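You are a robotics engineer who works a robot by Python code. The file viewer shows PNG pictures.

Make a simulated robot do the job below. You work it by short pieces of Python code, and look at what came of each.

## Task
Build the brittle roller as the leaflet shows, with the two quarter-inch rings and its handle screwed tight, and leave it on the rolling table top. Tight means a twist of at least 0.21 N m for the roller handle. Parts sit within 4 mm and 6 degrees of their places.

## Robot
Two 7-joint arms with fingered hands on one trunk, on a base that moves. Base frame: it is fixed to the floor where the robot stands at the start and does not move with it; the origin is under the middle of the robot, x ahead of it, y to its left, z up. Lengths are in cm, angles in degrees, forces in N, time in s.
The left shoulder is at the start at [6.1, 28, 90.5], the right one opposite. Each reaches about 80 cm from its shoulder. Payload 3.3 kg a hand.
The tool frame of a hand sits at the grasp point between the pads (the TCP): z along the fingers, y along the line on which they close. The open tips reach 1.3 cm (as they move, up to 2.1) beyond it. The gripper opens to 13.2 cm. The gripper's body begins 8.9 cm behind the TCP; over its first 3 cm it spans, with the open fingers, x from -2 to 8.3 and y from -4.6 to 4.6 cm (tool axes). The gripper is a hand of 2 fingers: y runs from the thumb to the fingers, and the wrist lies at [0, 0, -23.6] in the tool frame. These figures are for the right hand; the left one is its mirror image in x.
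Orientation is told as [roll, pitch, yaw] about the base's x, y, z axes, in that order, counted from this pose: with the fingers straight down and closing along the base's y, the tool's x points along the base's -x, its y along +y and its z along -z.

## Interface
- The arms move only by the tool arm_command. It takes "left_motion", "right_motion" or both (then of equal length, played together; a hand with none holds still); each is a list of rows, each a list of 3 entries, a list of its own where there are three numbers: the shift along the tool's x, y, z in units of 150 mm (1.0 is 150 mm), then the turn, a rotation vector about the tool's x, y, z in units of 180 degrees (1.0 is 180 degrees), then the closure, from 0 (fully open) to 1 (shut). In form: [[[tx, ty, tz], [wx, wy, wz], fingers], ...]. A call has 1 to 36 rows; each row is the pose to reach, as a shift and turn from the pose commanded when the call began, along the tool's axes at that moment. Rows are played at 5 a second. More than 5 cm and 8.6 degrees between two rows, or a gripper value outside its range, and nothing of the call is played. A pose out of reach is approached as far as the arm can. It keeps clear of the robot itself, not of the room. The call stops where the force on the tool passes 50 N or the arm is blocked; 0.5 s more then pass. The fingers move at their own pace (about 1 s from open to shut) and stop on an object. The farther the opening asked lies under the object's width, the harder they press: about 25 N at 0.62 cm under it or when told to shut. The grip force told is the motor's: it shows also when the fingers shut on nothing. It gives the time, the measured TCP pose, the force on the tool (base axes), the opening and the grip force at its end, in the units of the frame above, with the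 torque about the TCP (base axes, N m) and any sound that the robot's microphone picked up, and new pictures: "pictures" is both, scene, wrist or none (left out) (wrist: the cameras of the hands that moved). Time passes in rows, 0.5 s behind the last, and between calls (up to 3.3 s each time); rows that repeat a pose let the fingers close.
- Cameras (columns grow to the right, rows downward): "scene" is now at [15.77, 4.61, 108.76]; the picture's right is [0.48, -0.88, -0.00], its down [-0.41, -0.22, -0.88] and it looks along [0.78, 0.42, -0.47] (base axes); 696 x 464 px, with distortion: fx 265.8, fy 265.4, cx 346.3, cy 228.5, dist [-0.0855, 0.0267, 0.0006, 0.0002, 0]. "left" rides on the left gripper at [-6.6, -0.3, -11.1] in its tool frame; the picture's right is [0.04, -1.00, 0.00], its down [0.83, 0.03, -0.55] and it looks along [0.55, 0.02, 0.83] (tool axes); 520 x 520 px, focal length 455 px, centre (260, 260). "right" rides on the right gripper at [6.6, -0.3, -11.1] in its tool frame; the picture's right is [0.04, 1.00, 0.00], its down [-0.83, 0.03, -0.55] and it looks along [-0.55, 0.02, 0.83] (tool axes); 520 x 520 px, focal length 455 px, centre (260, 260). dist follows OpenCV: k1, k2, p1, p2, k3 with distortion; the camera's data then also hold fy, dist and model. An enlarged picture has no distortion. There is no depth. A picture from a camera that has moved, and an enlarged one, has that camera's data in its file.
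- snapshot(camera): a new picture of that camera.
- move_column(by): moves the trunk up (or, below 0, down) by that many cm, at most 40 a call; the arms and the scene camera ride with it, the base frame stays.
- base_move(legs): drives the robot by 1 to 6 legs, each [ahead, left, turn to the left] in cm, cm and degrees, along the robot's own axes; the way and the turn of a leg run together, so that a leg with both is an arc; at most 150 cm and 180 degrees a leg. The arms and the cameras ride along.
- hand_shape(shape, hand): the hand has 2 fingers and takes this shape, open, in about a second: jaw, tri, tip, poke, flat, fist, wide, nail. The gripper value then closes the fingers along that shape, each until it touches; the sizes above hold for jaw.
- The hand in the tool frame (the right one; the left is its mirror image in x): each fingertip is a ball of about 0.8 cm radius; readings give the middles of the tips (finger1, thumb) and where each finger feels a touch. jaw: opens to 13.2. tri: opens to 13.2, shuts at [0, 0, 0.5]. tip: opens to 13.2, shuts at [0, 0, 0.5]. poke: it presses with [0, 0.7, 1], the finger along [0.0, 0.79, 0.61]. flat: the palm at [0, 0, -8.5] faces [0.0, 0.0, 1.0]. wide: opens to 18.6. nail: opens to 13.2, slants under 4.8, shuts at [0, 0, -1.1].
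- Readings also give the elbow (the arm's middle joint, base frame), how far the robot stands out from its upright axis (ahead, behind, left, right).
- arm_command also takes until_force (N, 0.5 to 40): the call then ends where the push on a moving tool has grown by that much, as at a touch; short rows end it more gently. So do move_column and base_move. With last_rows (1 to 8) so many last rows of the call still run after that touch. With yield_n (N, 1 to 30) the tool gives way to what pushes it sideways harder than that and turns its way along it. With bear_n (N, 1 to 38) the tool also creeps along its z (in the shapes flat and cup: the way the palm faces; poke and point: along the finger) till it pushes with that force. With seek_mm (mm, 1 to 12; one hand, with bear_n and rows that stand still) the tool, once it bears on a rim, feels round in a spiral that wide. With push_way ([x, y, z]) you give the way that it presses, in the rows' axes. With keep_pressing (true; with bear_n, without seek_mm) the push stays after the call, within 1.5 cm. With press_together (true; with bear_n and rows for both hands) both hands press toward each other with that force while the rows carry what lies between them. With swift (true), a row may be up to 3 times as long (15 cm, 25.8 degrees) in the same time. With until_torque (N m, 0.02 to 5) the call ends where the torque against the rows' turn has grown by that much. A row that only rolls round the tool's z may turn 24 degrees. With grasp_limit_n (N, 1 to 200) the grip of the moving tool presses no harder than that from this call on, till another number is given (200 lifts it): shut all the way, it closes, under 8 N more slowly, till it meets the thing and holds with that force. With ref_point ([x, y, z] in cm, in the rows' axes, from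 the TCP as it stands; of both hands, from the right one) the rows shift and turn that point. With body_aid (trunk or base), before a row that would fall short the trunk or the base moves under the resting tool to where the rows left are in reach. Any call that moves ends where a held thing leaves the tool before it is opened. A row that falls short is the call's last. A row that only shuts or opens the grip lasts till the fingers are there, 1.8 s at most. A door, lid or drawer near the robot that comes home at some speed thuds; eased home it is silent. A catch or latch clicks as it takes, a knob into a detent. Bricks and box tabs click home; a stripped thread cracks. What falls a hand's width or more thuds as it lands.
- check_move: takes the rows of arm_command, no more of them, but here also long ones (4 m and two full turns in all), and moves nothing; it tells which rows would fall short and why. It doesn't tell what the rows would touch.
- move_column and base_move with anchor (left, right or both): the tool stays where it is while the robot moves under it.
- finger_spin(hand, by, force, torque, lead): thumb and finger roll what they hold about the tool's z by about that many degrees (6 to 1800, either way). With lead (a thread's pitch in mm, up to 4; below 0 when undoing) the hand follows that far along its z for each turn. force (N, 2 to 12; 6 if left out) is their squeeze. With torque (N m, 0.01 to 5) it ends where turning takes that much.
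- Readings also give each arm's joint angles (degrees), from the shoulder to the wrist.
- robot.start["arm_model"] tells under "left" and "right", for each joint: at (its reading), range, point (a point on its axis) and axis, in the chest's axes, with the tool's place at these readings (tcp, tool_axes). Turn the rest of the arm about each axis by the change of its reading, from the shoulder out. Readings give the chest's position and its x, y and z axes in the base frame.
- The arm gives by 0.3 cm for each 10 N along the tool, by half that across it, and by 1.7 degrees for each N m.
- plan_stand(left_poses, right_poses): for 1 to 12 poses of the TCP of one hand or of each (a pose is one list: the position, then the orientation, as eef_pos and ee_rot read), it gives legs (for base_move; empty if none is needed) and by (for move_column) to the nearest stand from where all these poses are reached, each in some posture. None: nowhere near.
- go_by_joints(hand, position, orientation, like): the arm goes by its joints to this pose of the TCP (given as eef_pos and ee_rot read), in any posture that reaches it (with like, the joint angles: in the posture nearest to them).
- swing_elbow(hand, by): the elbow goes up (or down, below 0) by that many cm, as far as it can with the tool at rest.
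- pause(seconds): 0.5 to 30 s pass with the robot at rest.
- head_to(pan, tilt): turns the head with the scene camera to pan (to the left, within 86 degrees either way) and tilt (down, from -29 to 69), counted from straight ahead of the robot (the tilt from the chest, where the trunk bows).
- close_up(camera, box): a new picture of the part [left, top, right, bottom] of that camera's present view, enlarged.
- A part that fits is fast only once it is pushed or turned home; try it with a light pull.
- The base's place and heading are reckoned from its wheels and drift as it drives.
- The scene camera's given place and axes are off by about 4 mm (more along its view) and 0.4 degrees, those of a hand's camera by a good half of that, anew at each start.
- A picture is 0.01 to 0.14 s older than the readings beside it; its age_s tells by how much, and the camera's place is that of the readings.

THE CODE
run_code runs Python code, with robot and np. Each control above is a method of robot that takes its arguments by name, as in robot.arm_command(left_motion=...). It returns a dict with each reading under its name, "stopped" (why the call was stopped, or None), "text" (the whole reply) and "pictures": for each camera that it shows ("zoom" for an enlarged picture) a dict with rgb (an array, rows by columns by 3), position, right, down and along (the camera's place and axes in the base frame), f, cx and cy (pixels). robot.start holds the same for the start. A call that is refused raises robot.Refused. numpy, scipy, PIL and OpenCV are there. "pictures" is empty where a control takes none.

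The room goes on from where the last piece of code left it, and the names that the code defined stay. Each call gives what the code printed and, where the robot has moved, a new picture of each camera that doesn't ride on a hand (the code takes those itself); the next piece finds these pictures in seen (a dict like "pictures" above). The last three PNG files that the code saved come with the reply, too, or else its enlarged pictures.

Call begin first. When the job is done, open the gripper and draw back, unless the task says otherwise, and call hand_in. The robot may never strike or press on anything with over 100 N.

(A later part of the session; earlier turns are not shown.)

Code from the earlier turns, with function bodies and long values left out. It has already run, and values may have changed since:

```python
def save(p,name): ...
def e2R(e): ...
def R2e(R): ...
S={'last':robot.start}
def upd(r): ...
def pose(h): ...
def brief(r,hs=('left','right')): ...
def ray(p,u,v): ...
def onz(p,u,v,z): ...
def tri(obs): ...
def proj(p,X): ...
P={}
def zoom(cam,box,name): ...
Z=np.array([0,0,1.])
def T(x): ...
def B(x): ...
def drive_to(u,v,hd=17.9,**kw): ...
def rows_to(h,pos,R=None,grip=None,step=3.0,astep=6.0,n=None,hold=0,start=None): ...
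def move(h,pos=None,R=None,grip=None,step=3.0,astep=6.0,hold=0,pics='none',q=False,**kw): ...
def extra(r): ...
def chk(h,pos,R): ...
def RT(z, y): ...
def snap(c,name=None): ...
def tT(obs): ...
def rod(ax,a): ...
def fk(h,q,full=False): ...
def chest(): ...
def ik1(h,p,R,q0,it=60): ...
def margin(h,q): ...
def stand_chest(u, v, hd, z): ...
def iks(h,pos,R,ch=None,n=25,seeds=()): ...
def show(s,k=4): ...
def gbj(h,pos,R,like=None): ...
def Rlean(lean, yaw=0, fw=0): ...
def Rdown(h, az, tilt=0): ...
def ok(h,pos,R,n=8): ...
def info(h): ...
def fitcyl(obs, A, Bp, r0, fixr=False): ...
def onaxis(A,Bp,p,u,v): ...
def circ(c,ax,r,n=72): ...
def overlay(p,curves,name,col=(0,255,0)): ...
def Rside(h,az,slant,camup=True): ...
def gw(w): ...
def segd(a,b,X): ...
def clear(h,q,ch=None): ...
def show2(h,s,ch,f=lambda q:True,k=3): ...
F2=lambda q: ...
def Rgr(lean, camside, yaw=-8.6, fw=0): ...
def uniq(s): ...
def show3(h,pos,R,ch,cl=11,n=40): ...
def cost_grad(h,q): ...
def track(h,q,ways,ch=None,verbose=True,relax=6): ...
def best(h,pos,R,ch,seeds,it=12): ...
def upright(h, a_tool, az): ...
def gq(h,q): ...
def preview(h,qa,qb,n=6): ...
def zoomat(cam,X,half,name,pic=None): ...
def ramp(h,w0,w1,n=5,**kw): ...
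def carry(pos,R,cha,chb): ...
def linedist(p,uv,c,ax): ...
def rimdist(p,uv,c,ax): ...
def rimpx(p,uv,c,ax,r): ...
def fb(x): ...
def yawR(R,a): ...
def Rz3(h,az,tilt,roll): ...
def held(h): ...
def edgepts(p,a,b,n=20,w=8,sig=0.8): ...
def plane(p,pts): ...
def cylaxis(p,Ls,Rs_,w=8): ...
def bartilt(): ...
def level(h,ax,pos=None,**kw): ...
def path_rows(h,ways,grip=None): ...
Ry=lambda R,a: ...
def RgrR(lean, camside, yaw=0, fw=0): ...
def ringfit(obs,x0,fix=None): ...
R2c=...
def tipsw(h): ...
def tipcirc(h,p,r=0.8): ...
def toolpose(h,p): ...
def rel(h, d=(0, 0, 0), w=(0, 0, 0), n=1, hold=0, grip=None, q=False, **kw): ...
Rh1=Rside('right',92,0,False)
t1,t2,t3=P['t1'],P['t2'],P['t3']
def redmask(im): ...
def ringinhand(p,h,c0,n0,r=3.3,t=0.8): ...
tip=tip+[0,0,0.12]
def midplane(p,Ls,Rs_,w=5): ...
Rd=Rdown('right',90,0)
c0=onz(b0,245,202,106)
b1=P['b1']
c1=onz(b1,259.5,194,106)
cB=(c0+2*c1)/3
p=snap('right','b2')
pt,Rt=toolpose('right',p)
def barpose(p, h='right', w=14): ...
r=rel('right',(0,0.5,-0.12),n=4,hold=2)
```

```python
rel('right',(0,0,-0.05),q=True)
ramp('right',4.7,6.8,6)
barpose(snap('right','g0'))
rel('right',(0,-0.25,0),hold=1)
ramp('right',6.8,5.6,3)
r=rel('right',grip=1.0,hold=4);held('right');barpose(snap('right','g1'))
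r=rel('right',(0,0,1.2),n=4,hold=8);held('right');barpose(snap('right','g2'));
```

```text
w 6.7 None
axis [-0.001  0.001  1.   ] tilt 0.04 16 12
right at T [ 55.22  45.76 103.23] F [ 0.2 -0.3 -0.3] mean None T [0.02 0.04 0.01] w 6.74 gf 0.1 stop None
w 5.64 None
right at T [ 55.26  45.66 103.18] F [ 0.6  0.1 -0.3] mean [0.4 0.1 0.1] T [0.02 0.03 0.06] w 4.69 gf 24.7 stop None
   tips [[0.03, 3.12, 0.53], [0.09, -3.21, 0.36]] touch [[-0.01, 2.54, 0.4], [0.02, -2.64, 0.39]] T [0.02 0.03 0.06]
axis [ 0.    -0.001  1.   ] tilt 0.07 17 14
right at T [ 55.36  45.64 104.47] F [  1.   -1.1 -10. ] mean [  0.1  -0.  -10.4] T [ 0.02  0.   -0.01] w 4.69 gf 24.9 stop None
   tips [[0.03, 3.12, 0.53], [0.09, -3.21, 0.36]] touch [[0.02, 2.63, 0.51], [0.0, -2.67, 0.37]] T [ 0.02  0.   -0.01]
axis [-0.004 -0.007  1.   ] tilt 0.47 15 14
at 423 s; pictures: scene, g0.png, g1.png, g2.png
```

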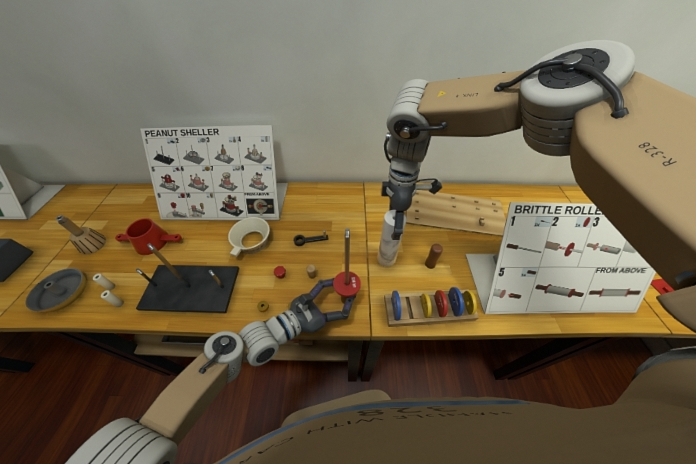

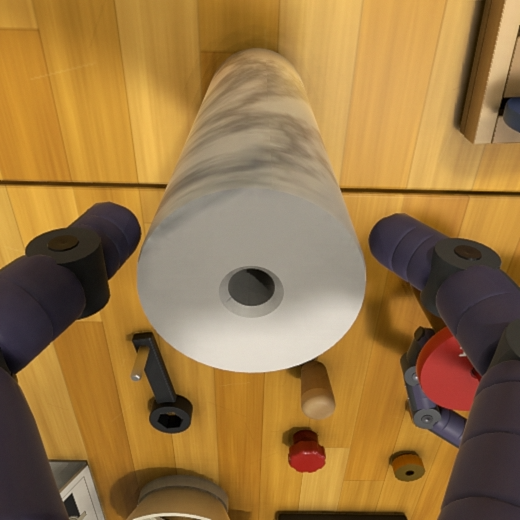

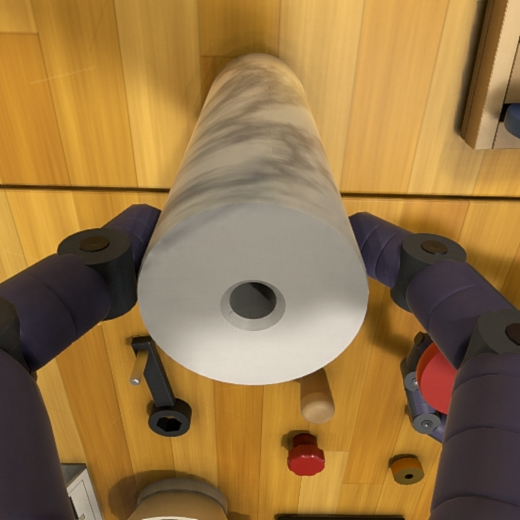

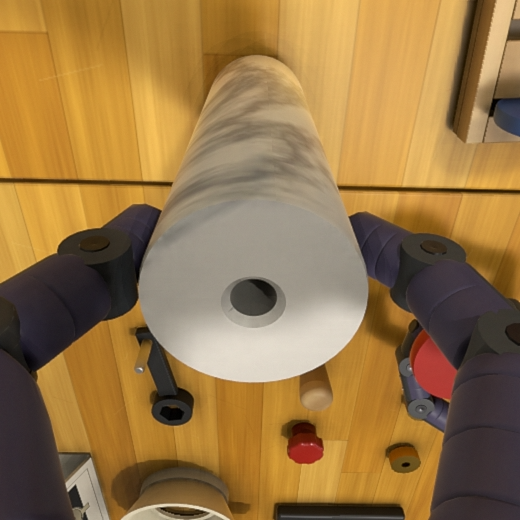

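```python
r=upd(robot.head_to(pan=-15,tilt=38))
Rd=pose('right')[1];Rd=Rdown('right',90,0)
for pos in ([55,45.8,117],[49,48,130],[45,52,135.2],[42.9,56.7,135.2]):
    if not ok('right',B(pos),Rd): break
    move('right',B(pos),Rd,step=1.2);info('right')
held('right')
p=snap('right','g1');barpose(p)
zoomat('scene',B([42.9,56.7,119]),60,'z1')
```

```text
right at T [ 54.88  45.97 117.04] err [-0.12  0.17  0.04] aerr 0.2 F [ -0.6  -0.2 -10.9] w 4.68 gf 24.9 stop None
   > right joints allow a turn about the tool's z of: [200.0, -160.0]
   q [113.3, 15.5, -120.8, 69.5, -75.4, 29.0, -22.3] elbow [ 39.2  31.5 149.9] chest z 140.07
right at T [ 48.93  47.84 129.82] err [-0.07 -0.16 -0.18] aerr 0.2 F [ -0.   -0.1 -11.3] w 4.68 gf 25.2 stop None
   > right joints allow a turn about the tool's z of: [190.0, -170.0]
   q [136.8, 11.4, -127.4, 81.4, -72.9, 48.5, -12.2] elbow [ 33.2  31.7 160.1] chest z 140.07
right at T [ 44.95  52.13 135.36] err [-0.05  0.13  0.16] aerr 0.2 F [ -1.    0.9 -10.5] w 4.68 gf 25.4 stop None
   > right joints allow a turn about the tool's z of: [180.0, -180.0]
   q [144.7, 2.7, -127.2, 77.4, -74.2, 59.7, -9.8] elbow [ 28.9  35.2 162.8] chest z 140.05
right at T [ 42.98  56.61 135.13] err [ 0.08 -0.09 -0.07] aerr 0.4 F [  0.5   0.2 -10.3] w 4.68 gf 25.1 stop None
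   > right joints allow a turn about the tool's z of: [180.0, -200.0]
   q [143.5, -4.5, -124.3, 72.2, -74.7, 61.6, -5.7] elbow [ 28.3  38.7 162.4] chest z 140.05
   tips [[0.03, 3.12, 0.53], [0.09, -3.21, 0.36]] touch [[0.02, 2.64, 0.43], [-0.02, -2.7, 0.35]] T [ 0.    0.01 -0.01]
axis [-0.    -0.034  0.999] tilt 1.93 14 15
at 434 s; pictures: scene, g1.png, z1.png
```

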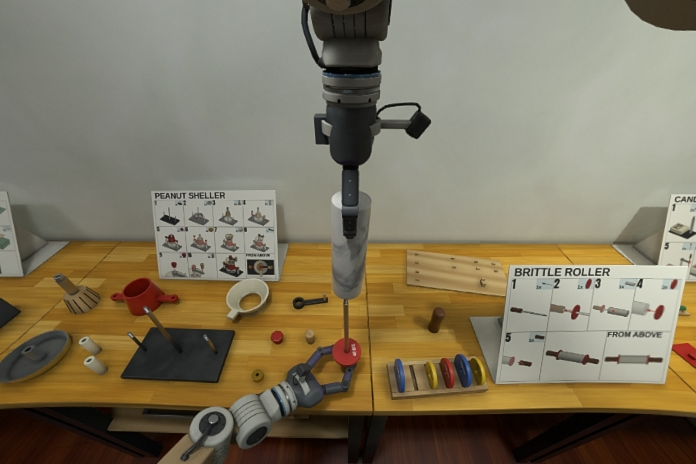

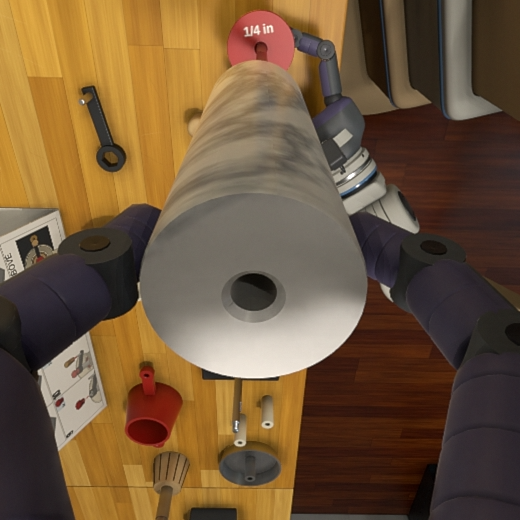

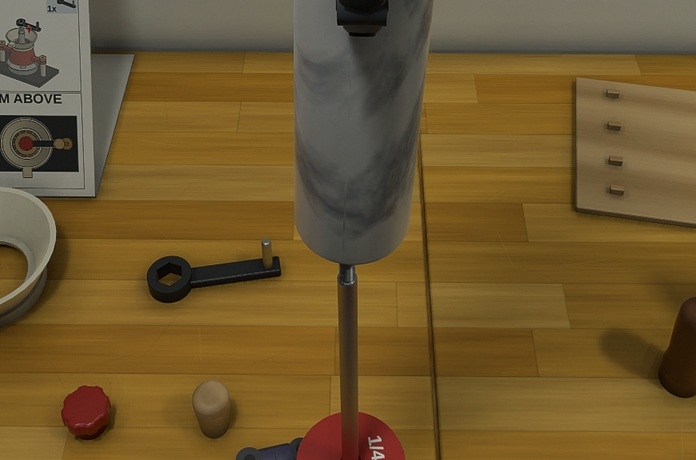

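```python
def twoplanes(p,Ls,Rs_,w):
    n1,k1=plane(p,np.vstack([edgepts(p,a,b,w=w) for a,b in Ls]));n2,k2=plane(p,np.vstack([edgepts(p,a,b,w=w) for a,b in Rs_]));return n1,n2,(k1,k2)
def cyl3d(p,Ls,Rs_,r,w,near):
    n1,n2,k=twoplanes(p,Ls,Rs_,w);o=np.array(p['position']);ax=np.cross(n1,n2);ax/=np.linalg.norm(ax);ax*=np.sign(ax[2])
    n1=n1*np.sign(n1@(near-o));n2=n2*np.sign(n2@(near-o))
    x=np.linalg.solve(np.stack([n1,n2,Z]),[r+n1@o,r+n2@o,near[2]]);return x,ax,k
def meas():
    p=snap('right','g1');pt,_=toolpose('right',p)
    x,ax,k=cyl3d(p,[((214,85),(156,210))],[((304,85),(360,220))],2.69,14,pt)
    bot=x+ax*(-15.3);base=onz(p,261,48,97.55)
    print('barrel axis',T(ax).round(3),k,'at tcp',T(x).round(2),'bottom',T(bot).round(2),'rod base',T(base).round(2))
    z=zoomat('scene',B([42.9,56.7,119]),39,'z1');return z,bot
r=upd(robot.pause(seconds=2));z,bot=meas()
zoom('right',[215,0,305,90],'z2');
```

```text
barrel axis [ 0.    -0.016  1.   ] (14, 16) at tcp [ 43.16  56.6  135.4 ] bottom [ 43.15  56.84 120.1 ] rod base [42.77 57.25 97.55]
at 436 s; pictures: scene, g1.png, z1.png, z2.png
```

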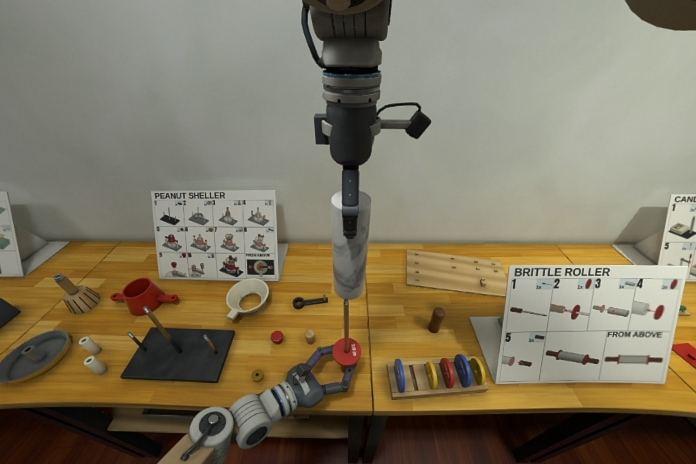

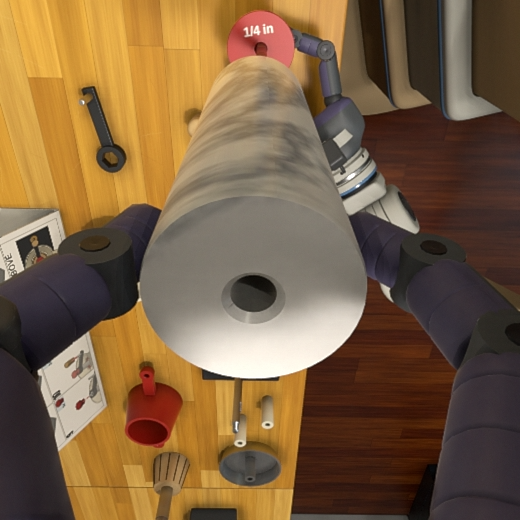

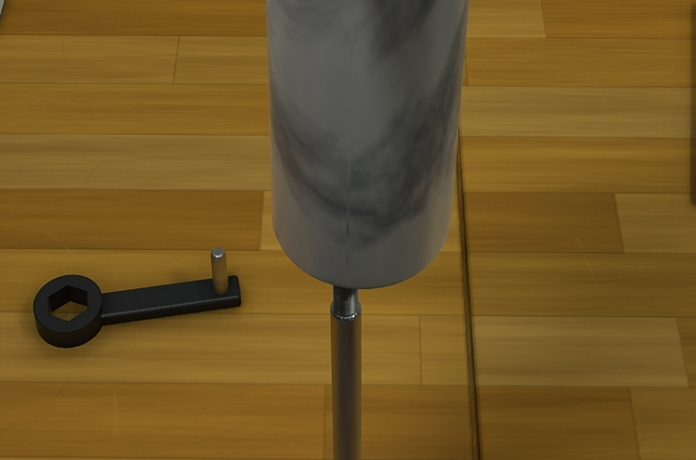

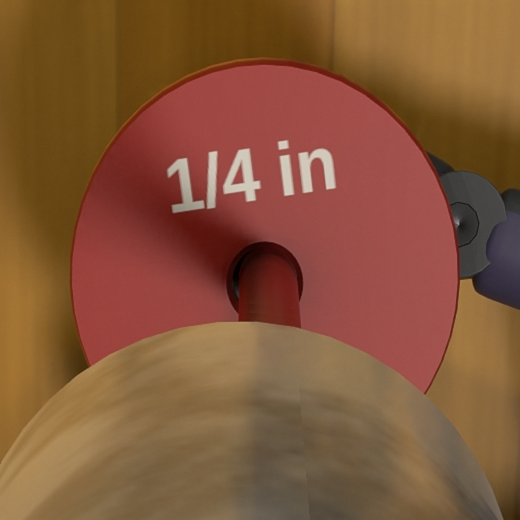

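```python
print('rod base',T(onz(P['z2'],270.5,281,97.55)))
def meas2(bx=(271,455),verbose=True):
    p=snap('right','g1');pt,_=toolpose('right',p)
    x,ax,k=cyl3d(p,[((214,85),(156,210))],[((304,85),(360,220))],2.69,14,pt)
    bot=x+ax*(-15.3)
    z=zoom('scene',ZB,'z1');near=B([42.9,56.9,118])
    n1,n2,k1=twoplanes(z,[((268,20),(271,200))],[((467,20),(454,200))],16);n3,n4,k2=twoplanes(z,[((331,325),(333,450))],[((360,325),(361,450))],8)
    def vat(n1,n2,zz):
        n=n1+n2*np.sign(n1@n2);o=T(z['position']);n=T(n);return o[1]-(n[0]*(42.9-o[0])+n[2]*(zz-o[2]))/n[1]
    print('axis',T(ax).round(3),'bottom',T(bot).round(2),'| scene v: barrel 120/135',round(vat(n1,n2,120),2),round(vat(n1,n2,135),2),'rod 118/110',round(vat(n3,n4,118),2),round(vat(n3,n4,110),2),k1,k2)
u_,v_=proj(seen['scene'],B([42.9,56.7,119]));ZB=[int(round(u_-58.5)),int(round(v_-39)),int(round(u_+58.5)),int(round(v_+39))]
for i in range(6):
    upd(robot.pause(seconds=2.3 if i==0 else 0.7));meas2()
```

```text
rod base [42.6830111  57.30245155 97.55      ]
axis [ 0.001 -0.013  1.   ] bottom [ 43.14  56.79 120.1 ] | scene v: barrel 120/135 56.22 56.12 rod 118/110 56.78 56.73 (13, 16) (20, 20)
axis [ 0.001 -0.011  1.   ] bottom [ 43.14  56.76 120.1 ] | scene v: barrel 120/135 56.19 56.11 rod 118/110 56.77 56.72 (13, 18) (20, 20)
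axis [ 0.001 -0.013  1.   ] bottom [ 43.15  56.79 120.1 ] | scene v: barrel 120/135 56.21 56.12 rod 118/110 56.75 56.72 (13, 15) (20, 20)
axis [ 0.001 -0.012  1.   ] bottom [ 43.15  56.79 120.1 ] | scene v: barrel 120/135 56.21 56.12 rod 118/110 56.76 56.72 (14, 14) (20, 20)
axis [ 0.001 -0.012  1.   ] bottom [ 43.15  56.79 120.1 ] | scene v: barrel 120/135 56.2 56.11 rod 118/110 56.76 56.72 (14, 18) (20, 20)
axis [ 0.001 -0.012  1.   ] bottom [ 43.15  56.78 120.1 ] | scene v: barrel 120/135 56.21 56.11 rod 118/110 56.76 56.71 (14, 17) (20, 20)
at 442 s; pictures: scene, g1.png, z1.png
```

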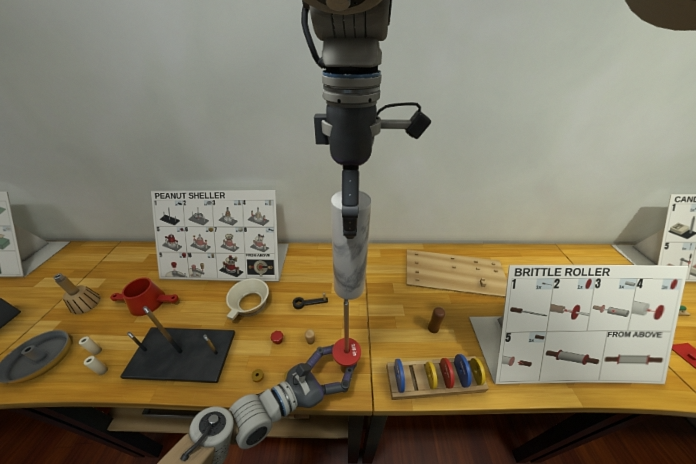

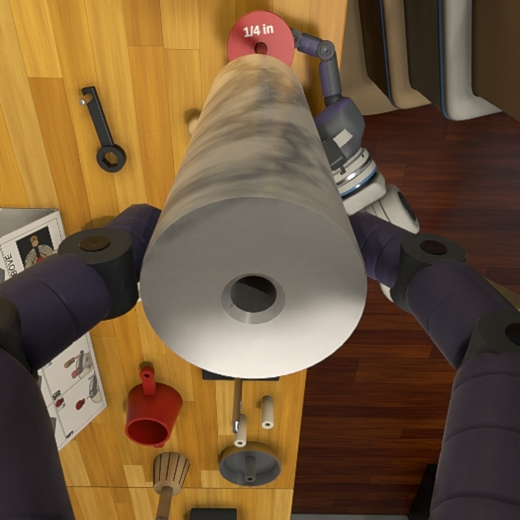

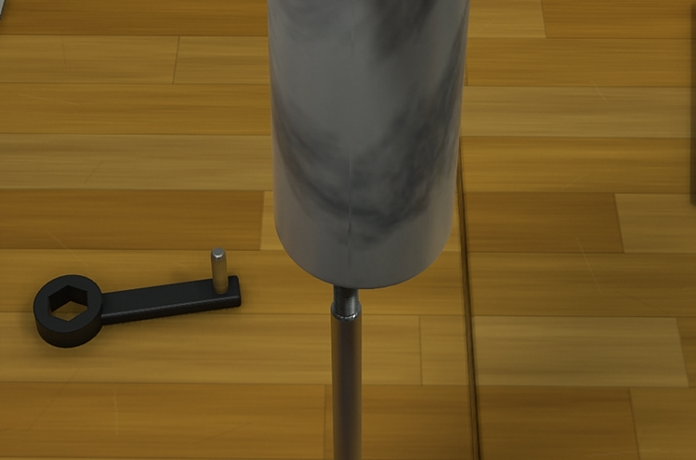

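```python
rel('right',(-0.44,0.54,-1.2),n=8,hold=6)
upd(robot.pause(seconds=3))
def meas3(Ls,Rs_):
    p=snap('right','g1');pt,_=toolpose('right',p)
    x,ax,k=cyl3d(p,[((214,85),(156,210))],[((304,85),(360,220))],2.69,14,pt)
    bot=x+ax*(-15.3)
    z=zoom('scene',ZB,'z1')
    n1,n2,k1=twoplanes(z,[Ls],[Rs_],16);n3,n4,k2=twoplanes(z,[((331,335),(333,450))],[((360,335),(361,450))],8)
    def vat(n1,n2,zz):
        n=n1+n2*np.sign(n1@n2);o=T(z['position']);n=T(n);return o[1]-(n[0]*(42.7-o[0])+n[2]*(zz-o[2]))/n[1]
    print('axis',T(ax).round(3),'bottom',T(bot).round(2),'| scene v: barrel 118/135',round(vat(n1,n2,118),2),round(vat(n1,n2,135),2),'rod 118/110',round(vat(n3,n4,118),2),round(vat(n3,n4,110),2),k1,k2)
meas3(((248,20),(254,230)),((447,20),(436,230)))
zoom('right',[215,0,305,90],'z2');
```

```text
right at T [ 42.54  57.18 133.95] F [  0.3  -0.3 -10.9] mean [  0.3   0.2 -10.4] T [-0.03  0.03 -0.01] w 4.68 gf 25.4 stop None
axis [-0.001 -0.01   1.   ] bottom [ 42.9   57.34 118.74] | scene v: barrel 118/135 56.71 56.57 rod 118/110 56.75 56.7 (18, 9) (20, 20)
at 448 s; pictures: scene, g1.png, z1.png, z2.png
```

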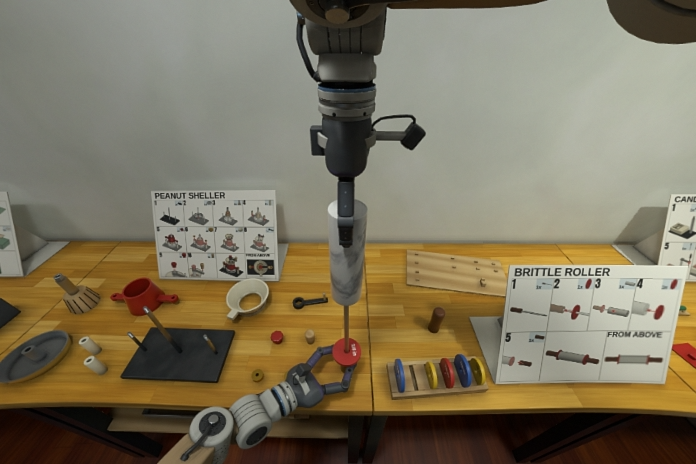

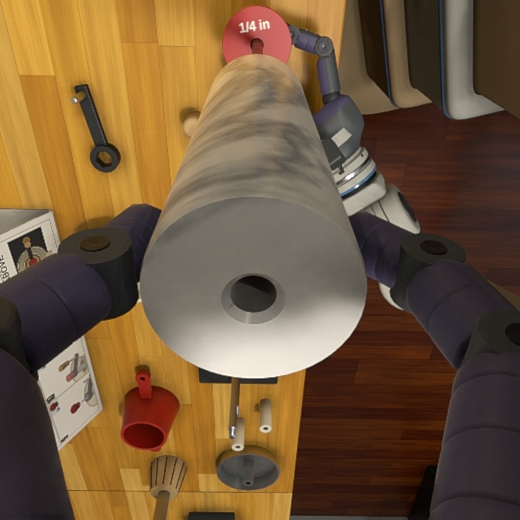

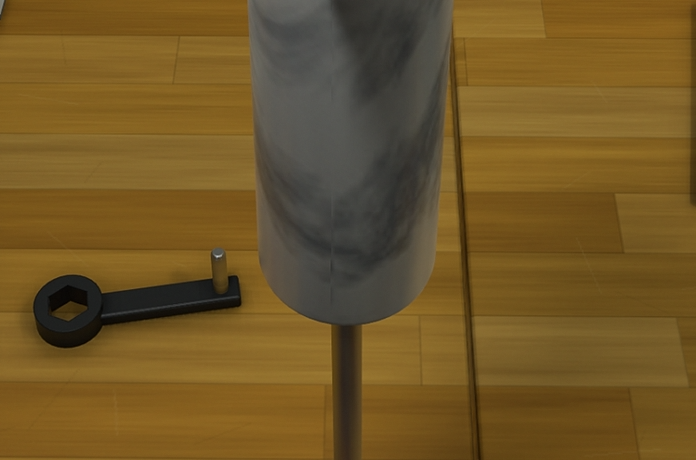

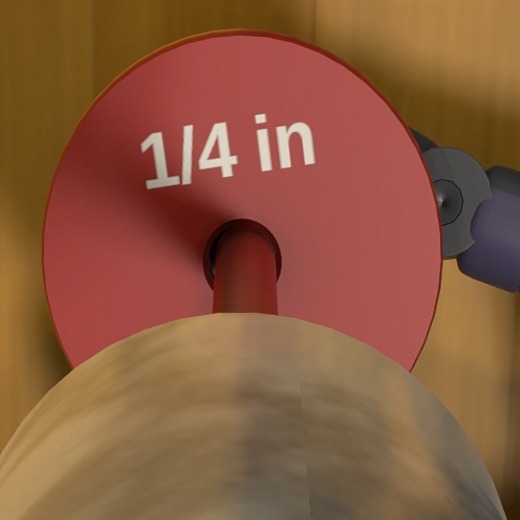

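```python
rb=T(onz(P['z2'],247.5,258,97.55));print('rod base',rb)
du=float(np.clip(rb[0]+0.03-42.9,-0.2,0.2));print(du)
rel('right',(du,0.04,0),n=2,hold=3,q=True)
r=rel('right',(0,0,-2.2),n=11,until_force=3);print(T(r['left_contact_force']).round(1))
if r['stopped'] is None:
    r=rel('right',(0,0.05,-2.5),n=10,until_force=4);print(T(r['left_contact_force']).round(1))
barpose(snap('right','g1'));zoomat('scene',B([42.9,56.9,114]),60,'z1');snap('left');
```

```text
rod base [42.87243758 57.30487841 97.55      ]
0.0024375845892308234
right at T [ 42.47  57.18 131.77] F [  0.2  -0.2 -10.8] mean None T [-0.02  0.02 -0.01] w 4.68 gf 24.2 stop None
[-0.1 -0.2 -1. ]
right at T [ 42.46  57.31 129.18] F [-0.2  0.1 -9.9] mean None T [-0.05  0.01  0.02] w 4.68 gf 24.9 stop None
[ 1.1  0.4 -0.3]
axis [ 0.001 -0.001  1.   ] tilt 0.06 14 14
at 454 s; pictures: scene, g1.png, z1.png, left.png
```

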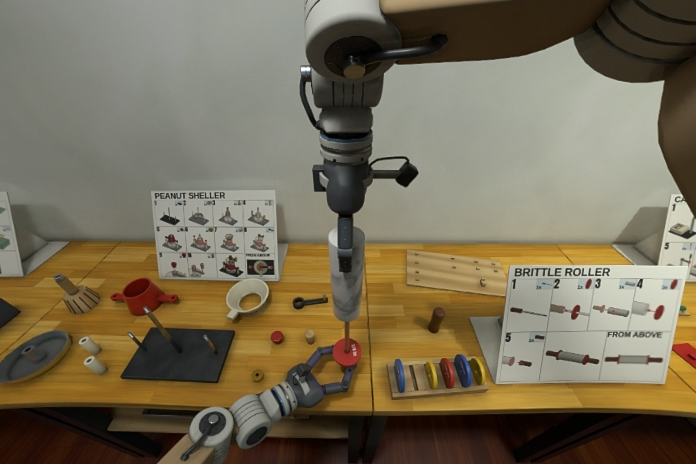

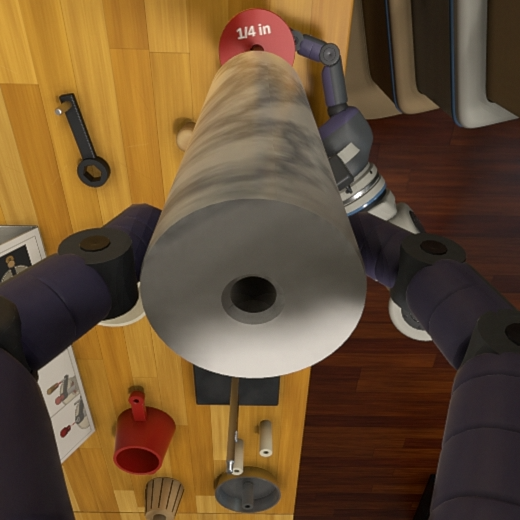

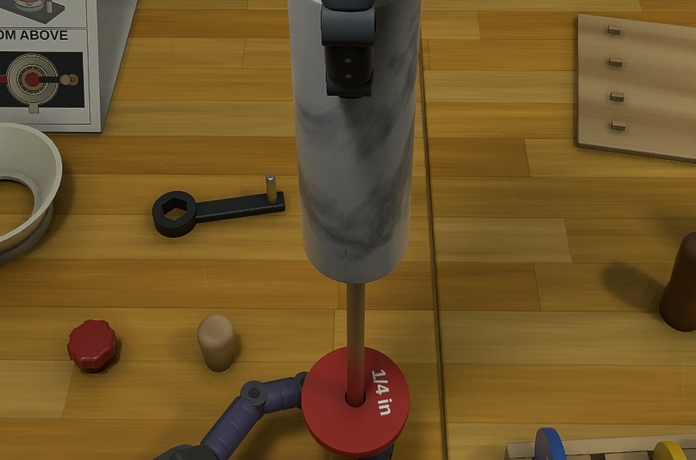

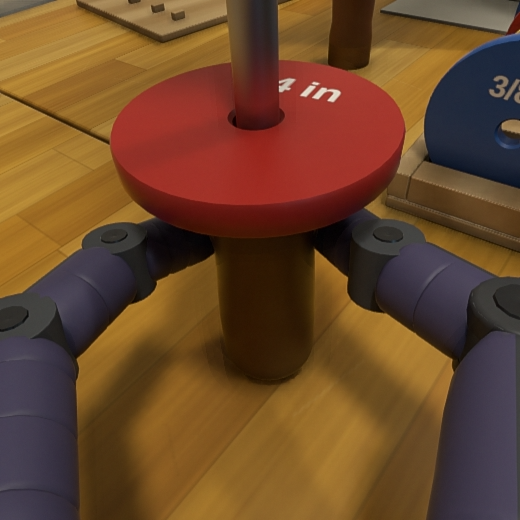

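```python
r=rel('right',(0,0,-7.5),n=15,until_force=5);print(T(r['left_contact_force']).round(1))
if r['stopped'] is None:
    r=rel('right',(0,0,-7.5),n=15,until_force=5);print(T(r['left_contact_force']).round(1))
if r['stopped'] is None:
    r=rel('right',(0,0,-2.2),n=11,until_force=7);print(T(r['left_contact_force']).round(1))
r=upd(robot.pause(seconds=1));print('R',T(r['right_mean force']).round(1),'L',T(r['left_mean force']).round(1));info('right')
barpose(snap('right','g1'));snap('left');
```

```text
right at T [ 42.45  57.25 121.73] F [ -0.   -0.1 -10.2] mean None T [-0.01  0.01  0.03] w 4.64 gf 24.7 stop None
[-0.6 -0.  -0.2]
right at T [ 42.38  57.21 114.18] F [ 0.7 -0.7 -9.6] mean None T [-0.01 -0.03 -0.03] w 4.64 gf 25.5 stop None
[-1.   0.  -0.5]
right at T [ 42.53  57.13 112.77] F [ 0.1 -0.6 -8.2] mean None T [-0.   -0.04 -0.02] w 4.66 gf 24.9 stop stopped in row 11 (right hand): the force on the tool changed by as much as was asked; the commanded pose now lies on the row's line, as far along as the tool got
[-1.   0.  -1.8]
R [ 0.  -0.2 -8.9] L [-0.  -0.3 -0.9]
   q [114.6, 2.2, -119.8, 91.9, -60.5, 23.4, 15.7] elbow [ 37.5  37.9 150.8] chest z 139.87
axis [-0.     0.003  1.   ] tilt 0.2 19 13
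at 465 s; pictures: scene, g1.png, left.png
```

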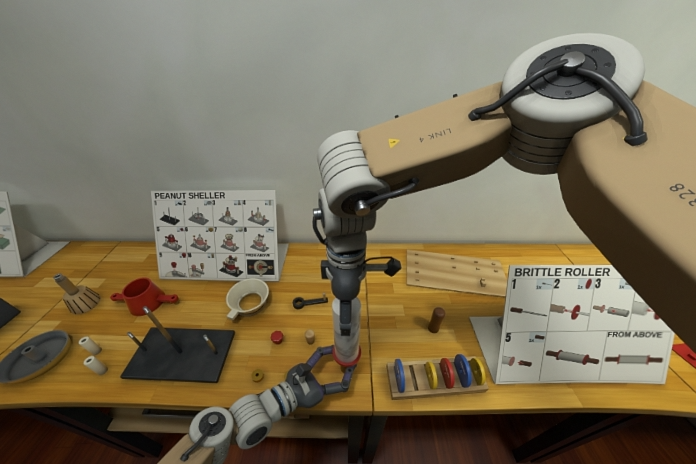

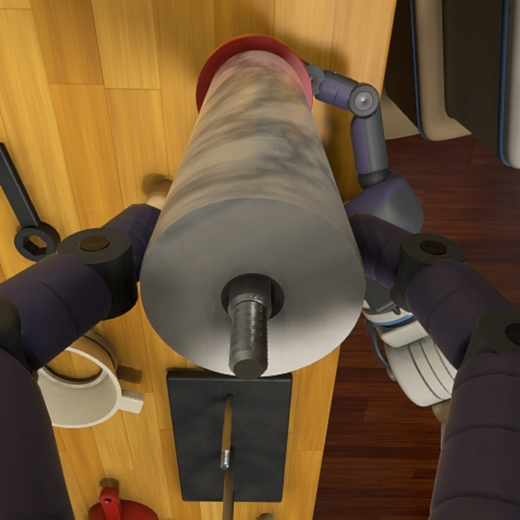

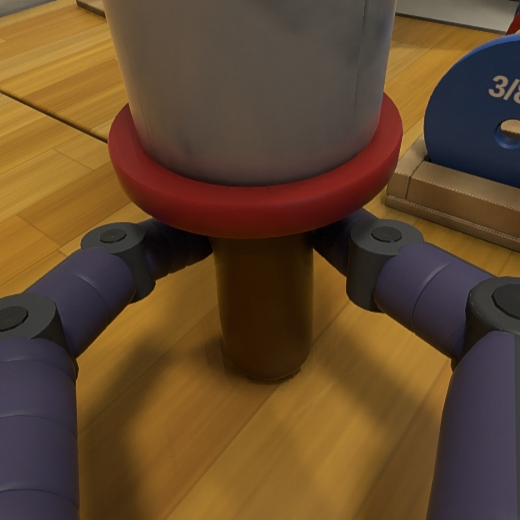

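```python
r=rel('right',(0,0,-0.35),n=4,hold=3);print('L',T(r['left_mean force']).round(1))
r=rel('left',(0,0,-0.05),hold=3)
ramp('right',4.7,6.2,6)
barpose(snap('right','g1'))
r=upd(robot.pause(seconds=6));print('R',T(r['right_mean force']).round(1),'L',T(r['left_mean force']).round(1),T(r['left_ft_torque']).round(2),r.get('right_touch'))
barpose(snap('right','g2'));snap('left');
```

```text
right at T [ 42.48  57.17 112.69] F [ 0.4 -0.2  1. ] mean [ 0.7 -0.5 -0.2] T [ 0.02 -0.05 -0.02] w 4.66 gf 24.6 stop None
L [-0.2  0.2 -1.7]
left at T [42.56 57.37 93.77] F [-1.4  0.9 -0.9] mean [-1.1 -0.1 -1.4] T [-0.03 -0.    0.04] w 2.97 gf 25.0 stop None
w 6.19 None
axis [-0.003 -0.008  1.   ] tilt 0.46 19 12
R [-0.1 -0.   0.1] L [-0.1 -0.2 -1.6] [0.03 0.01 0.02] None
axis [-0.002 -0.009  1.   ] tilt 0.52 19 12
at 477 s; pictures: scene, g1.png, g2.png, left.png
```

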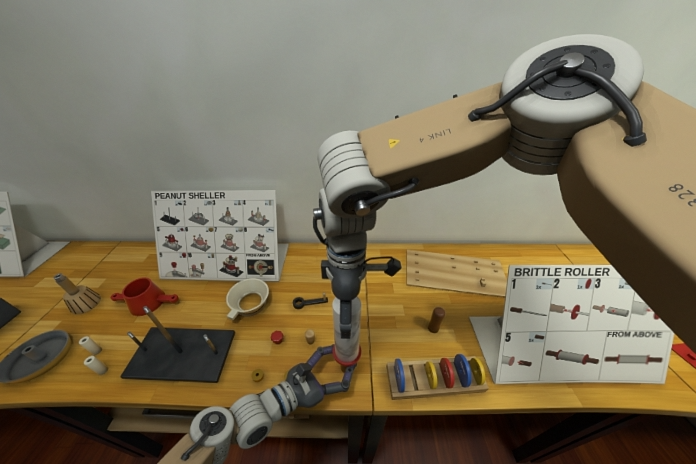

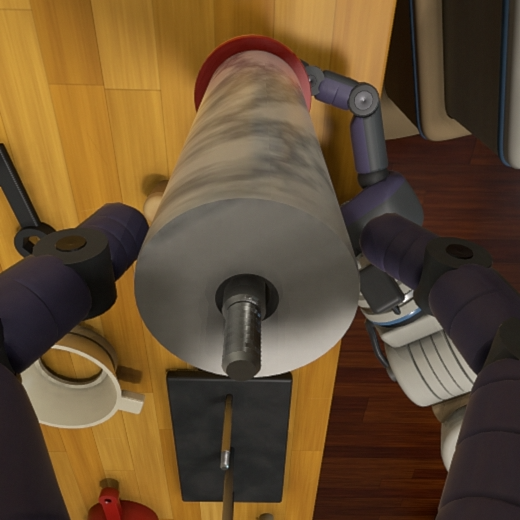

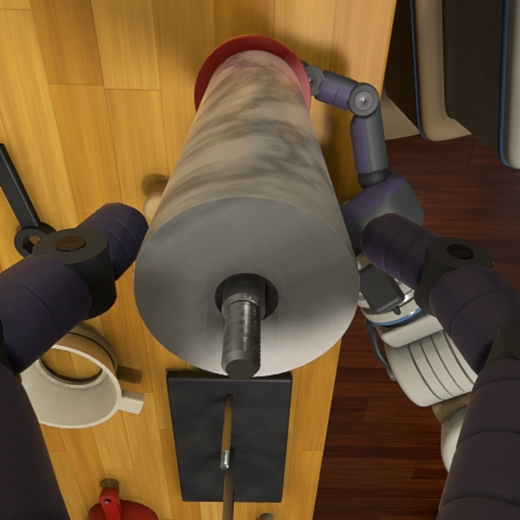

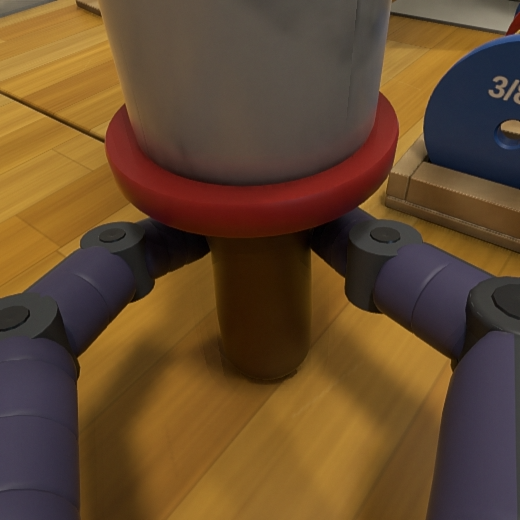

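```python
ramp('right',6.2,8.3,3)
rel('right',(0,0,9),n=6)
Rr2=RgrR(0,-1,3.0)
ways=[(B([44,44,121]),RgrR(25,-1)),(B([43,36,109]),RgrR(20,-1)),(R2c+[0,0,5.5],Rr2)]
track('right',S['last']['right_joint angles'],ways)
for pos,R in ways:
    if not ok('right',pos,R): break
    move('right',pos,R,step=2.2,astep=5);info('right')
snap('right','r4');snap('left');brief(S['last'],['left'])
```

```text
w 8.07 None
right at T [ 42.36  57.17 121.39] F [-0.1  0.3  0.4] mean None T [0.   0.04 0.  ] w 8.08 gf 0.1 stop None
   [ 44.  44. 121.] m23 err0.0 cl 25.5 [ 123.   54. -114.  119.  -57.   21.   -2.] elbow [ 34.  13. 150.]
   [ 43.  36. 109.] m23 err0.0 cl 16.1 [ 103.   65. -114.  120.  -59.    6.  -20.] elbow [ 33.   9. 142.]
   [40. 34. 98.] m22 err0.0 cl 13.2 [  88.   47. -119.  114.  -62.  -13.  -13.] elbow [ 38.  16. 138.]
right at T [ 44.26  43.98 120.91] err [ 0.26 -0.02 -0.09] aerr 0.2 F [0.7 0.3 0.7] w 8.08 gf 0.1 stop None
   > right joints allow a turn about the tool's z of: [170.0, -170.0]
   q [124.9, 53.1, -116.1, 119.1, -56.2, 21.9, -2.4] elbow [ 34.   13.  150.2] chest z 140.06
right at T [ 42.99  36.15 109.14] err [-0.01  0.15  0.14] aerr 0.3 F [ 0.2 -0.5  0.8] w 8.08 gf 0.2 stop None
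   > right joints allow a turn about the tool's z of: [190.0, -150.0]
   q [112.2, 63.6, -124.9, 120.8, -53.4, 7.6, -18.4] elbow [ 32.5   9.2 144. ] chest z 139.79
right at T [40.35 33.51 97.82] err [ 0.07 -0.13 -0.01] aerr 0.2 F [0.2 0.4 0.2] w 8.08 gf 0.1 stop None
   > right joints allow a turn about the tool's z of: [190.0, -160.0]
   q [92.3, 46.4, -124.4, 115.7, -59.0, -12.3, -11.5] elbow [ 38.3  16.6 139.1] chest z 139.82
t 485.7 stopped None
  left [22.98, 67.61, 93.77] [1.7, -78.5, -34.0] F [-0.4, -0.3, -1.7] T [0.0, 0.0, 0.01] w 2.93 gf 25.1
at 486 s; pictures: scene, r4.png, left.png
```

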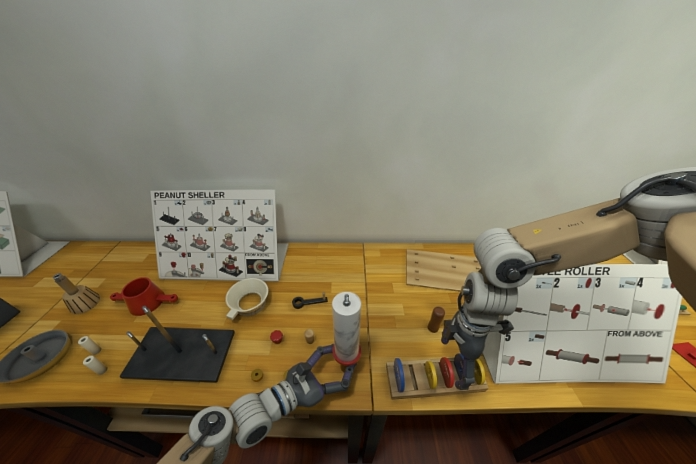

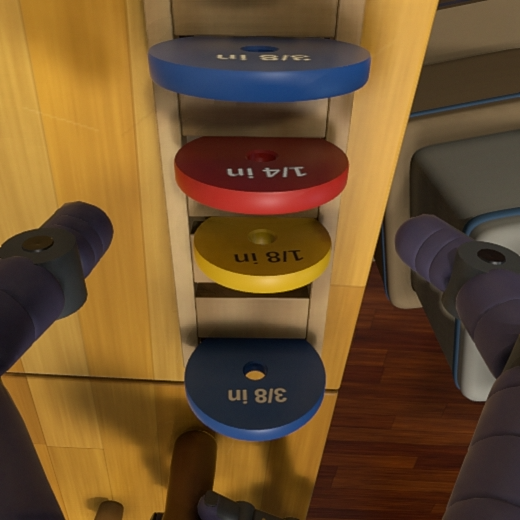

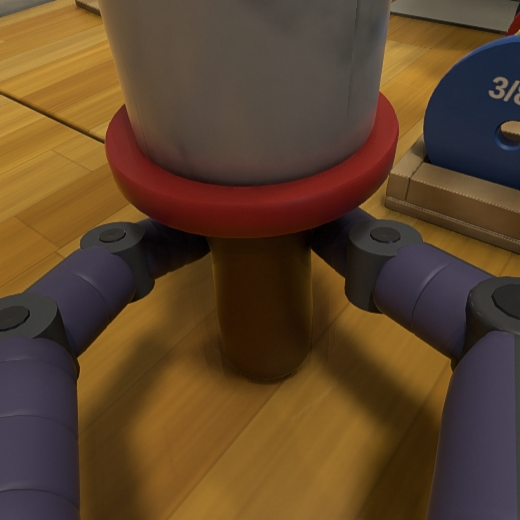

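```python
rel('right',(-0.21,-0.24,-3.8),n=5,until_force=4)
rel('right',(0,0,-1.07),n=3,until_force=4,hold=0)
p=snap('right','r5');overlay(p,tipcirc('right',p),'o1')
```

```text
right at T [40.04 33.22 94.  ] F [ 0.3 -0.5 -0.1] mean None T [0.02 0.   0.  ] w 8.08 gf 0.0 stop None
right at T [40.1  33.34 92.92] F [0.4 0.7 0.1] mean None T [ 0.02 -0.04 -0.04] w 8.08 gf 0.1 stop None
at 489 s; pictures: scene, r5.png, o1.png
```

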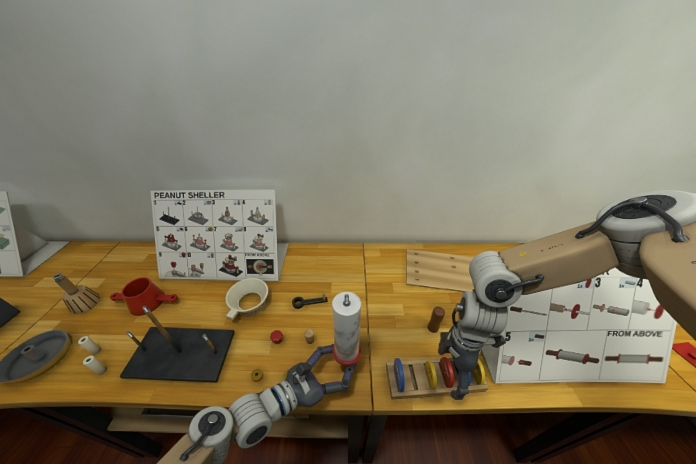

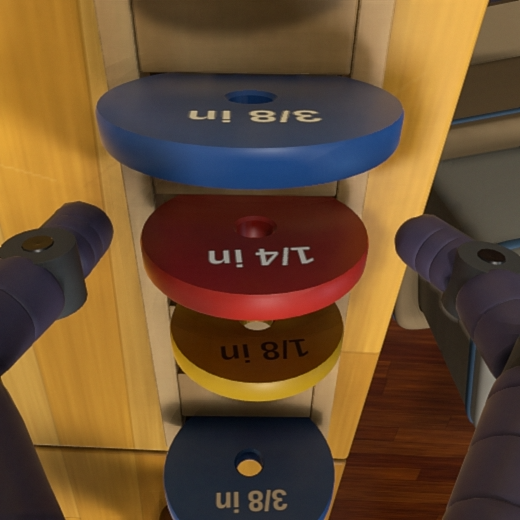

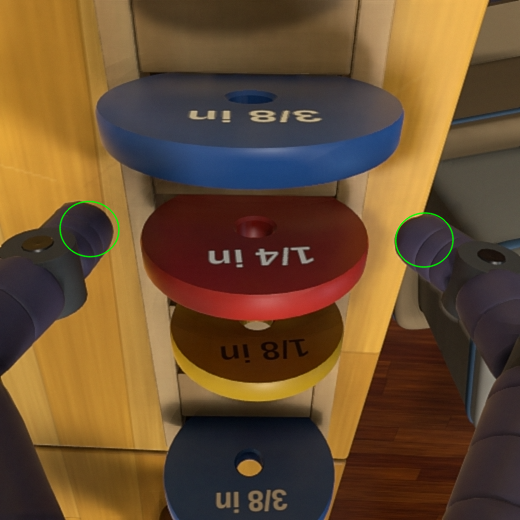

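```python
rel('right',(0.0,0.16,-0.13),hold=1)
ramp('right',8.1,6.9,3,grasp_limit_n=12)
r=rel('right',grip=1.0,hold=4,grasp_limit_n=12);held('right');snap('right','g1')
r=rel('right',(0,0,3),n=8,until_force=5);held('right');snap('right','g2')
```

```text
right at T [39.96 33.5  92.79] F [0.2 0.2 0.3] mean None T [-0.02 -0.    0.01] w 8.08 gf 0.0 stop None
w 6.84 None
right at T [39.97 33.5  92.79] F [ 1.2  0.2 -0.2] mean [ 0.7  0.2 -0. ] T [-0.02 -0.02  0.02] w 6.01 gf 11.8 stop None
   tips [[0.06, 3.82, 0.48], [0.0, -3.85, 0.41]] touch [[-0.06, 3.33, 0.49], [0.02, -3.32, 0.39]] T [-0.02 -0.02  0.02]
right at T [40.13 33.44 95.83] F [-0.2  0.7 -0.6] mean None T [ 0.01 -0.01 -0.03] w 6.0 gf 11.9 stop None
   tips [[0.06, 3.82, 0.48], [0.0, -3.85, 0.41]] touch [[-0.02, 3.34, 0.45], [-0.02, -3.28, 0.46]] T [ 0.01 -0.01 -0.03]
at 494 s; pictures: scene, g1.png, g2.png
```

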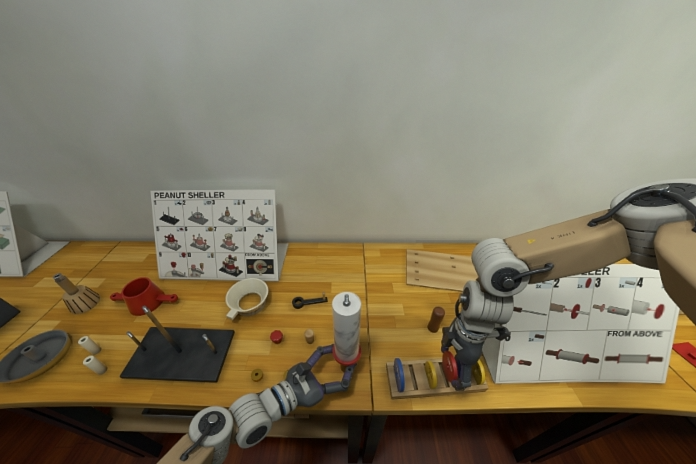

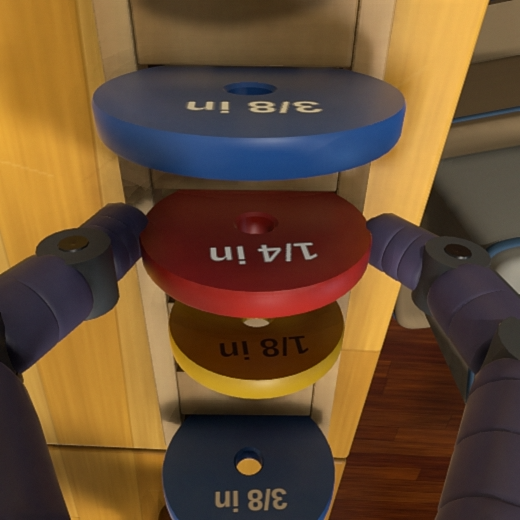

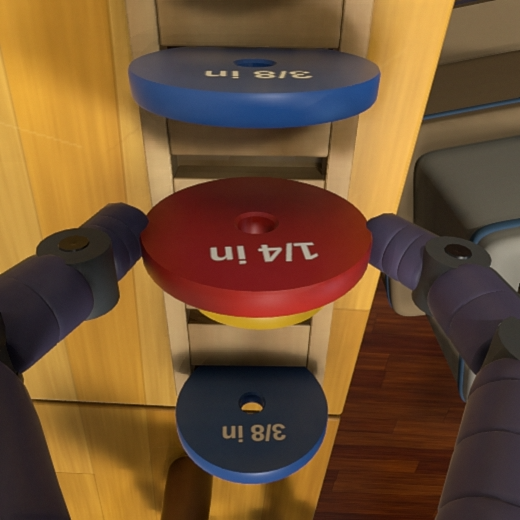

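```python
rel('right',(0,0,5.5),n=4)
for pos,R in [(B([41,39,108]),RgrR(20,-1,3)),(B([42.5,47,122]),Rh1)]:
    if not ok('right',pos,R): break
    move('right',pos,R,step=2,astep=5);info('right')
held('right')
tip0=B([42.9,56.9,117.7])
move('right',B([42.8,56.4,120.2]),Rh1,step=1.5,hold=2)
pz=zoom('right',[125,105,395,375],'rz');xr,c,n=ringinhand(pz,'right',[0,0,0.3],[0,0],r=3.3)
zoomat('right',tip0+[0,0,0.2],75,'t1');zoomat('scene',tip0,39,'z1');
```

```text
right at T [ 40.11  33.54 101.25] F [0.3 0.3 1. ] mean None T [-0.   -0.01 -0.01] w 6.0 gf 11.3 stop None
right at T [ 40.96  38.89 108.  ] err [-0.04 -0.11  0.  ] aerr 0.2 F [ 0.2  0.3 -0.7] w 6.0 gf 12.1 stop None
   > right joints allow a turn about the tool's z of: [190.0, -150.0]
   q [101.2, 61.0, -113.7, 124.1, -56.3, 2.1, -15.9] elbow [ 34.3  10.5 142.2] chest z 139.99
right at T [ 42.41  46.91 122.  ] err [-0.09 -0.09  0.  ] aerr 0.4 F [-0.3 -0.4 -0.3] w 6.0 gf 12.0 stop None
   > right joints allow a turn about the tool's z of: [200.0, -150.0]
   q [74.6, 74.1, -114.4, 110.9, 20.4, 41.7, -23.1] elbow [ 28.8   6.  136. ] chest z 139.94
   tips [[0.06, 3.82, 0.48], [0.0, -3.85, 0.41]] touch [[-0.07, 3.27, 0.6], [0.05, -3.33, 0.41]] T [0. 0. 0.]
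right at T [ 42.84  56.59 120.19] err [ 0.04  0.19 -0.01] aerr 0.4 F [-0.   0.5  0.2] w 6.0 gf 12.0 stop None
   > right joints allow a turn about the tool's z of: [200.0, -150.0]
ring in tool [-0.23  -0.106  0.615 -0.02  -0.01 ] med res 0.44
at 503 s; pictures: scene, rz.png, t1.png, z1.png
```

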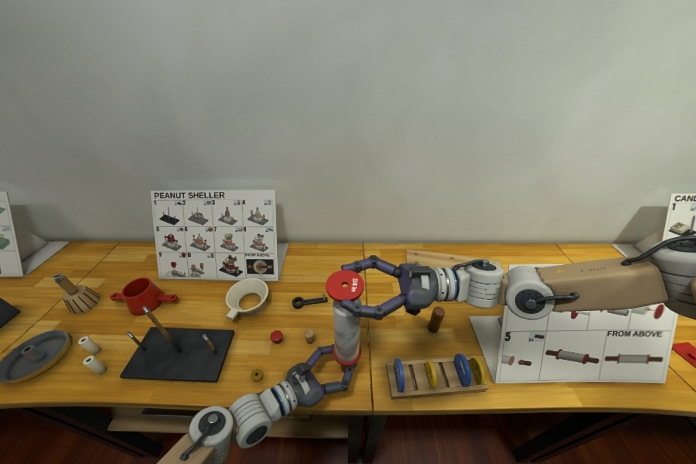

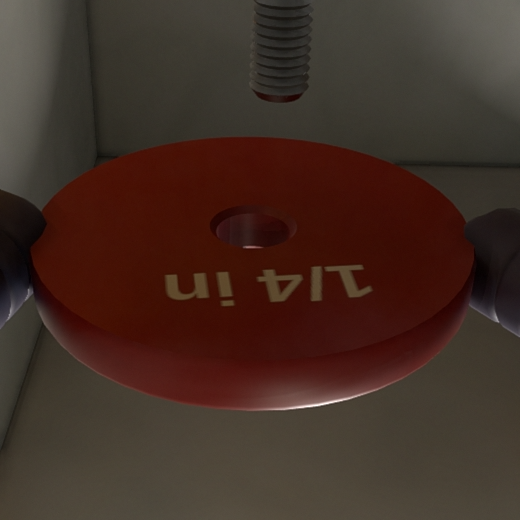

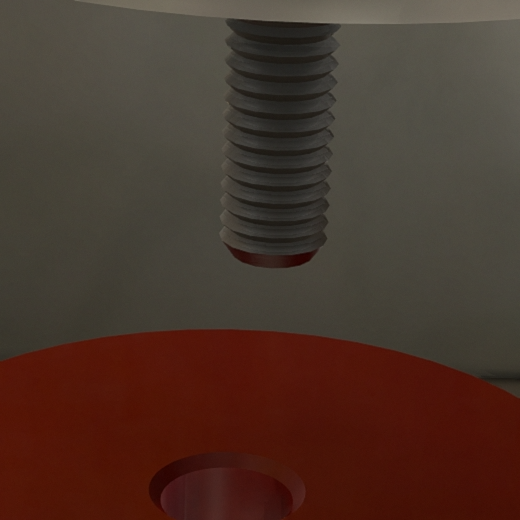

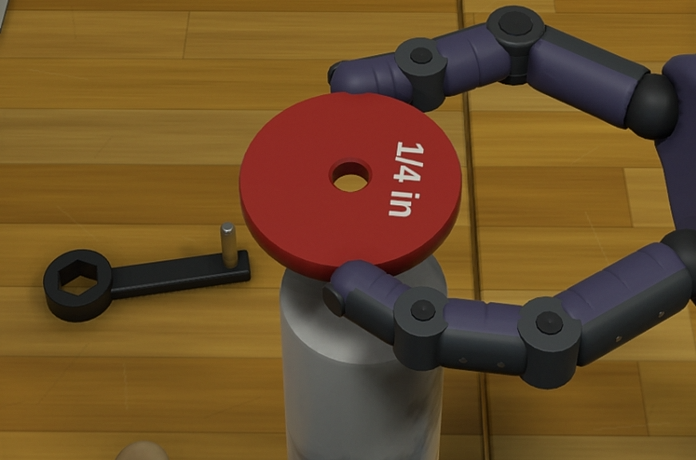

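```python
def angw(p,a_,b_): return 2*np.sin(np.arccos(ray(p,*a_)[1]@ray(p,*b_)[1])/2)
tipr=tip-[0,0,0.12]
OD=np.mean([angw(p,a_,b_)*np.linalg.norm(tipr-p['position']) for p,a_,b_ in ((t1,(170,421),(297,420)),(t2,(188,428),(311,444)),(t3,(201,386),(290,389)))]);print('OD',OD)
p=P['t1'];o,d=ray(p,273.5,239.5);tp=o+d*OD/angw(p,(220,238),(327,241));print('tip by size',T(tp),'by z',T(onz(p,273.5,239.5,117.69)))
pt,Rt=toolpose('right',p);cr2=np.array([-0.17,-0.10,0.51]);c=pt+Rt@cr2;print('ring',T(c))
z=P['z1']
def vsc(z,u,v,U0=42.7):
    o,d=ray(z,u,v);o,d=T(o),T(d);return o+d*(U0-o[0])/d[0]
print('scene hole',vsc(z,350.5,176),'barrel top',vsc(z,362,302))
```

```text
OD 0.7919686836699834
tip by size [ 42.82307238  56.78092984 117.68315427] by z [ 42.82183026  56.79945707 117.69      ]
ring [ 43.07203507  57.12122334 120.36936138]
scene hole [ 42.7         56.77991123 120.31929245] barrel top [ 42.7         56.42624673 114.01253545]
at 503 s; pictures: none, as the robot has not moved
```

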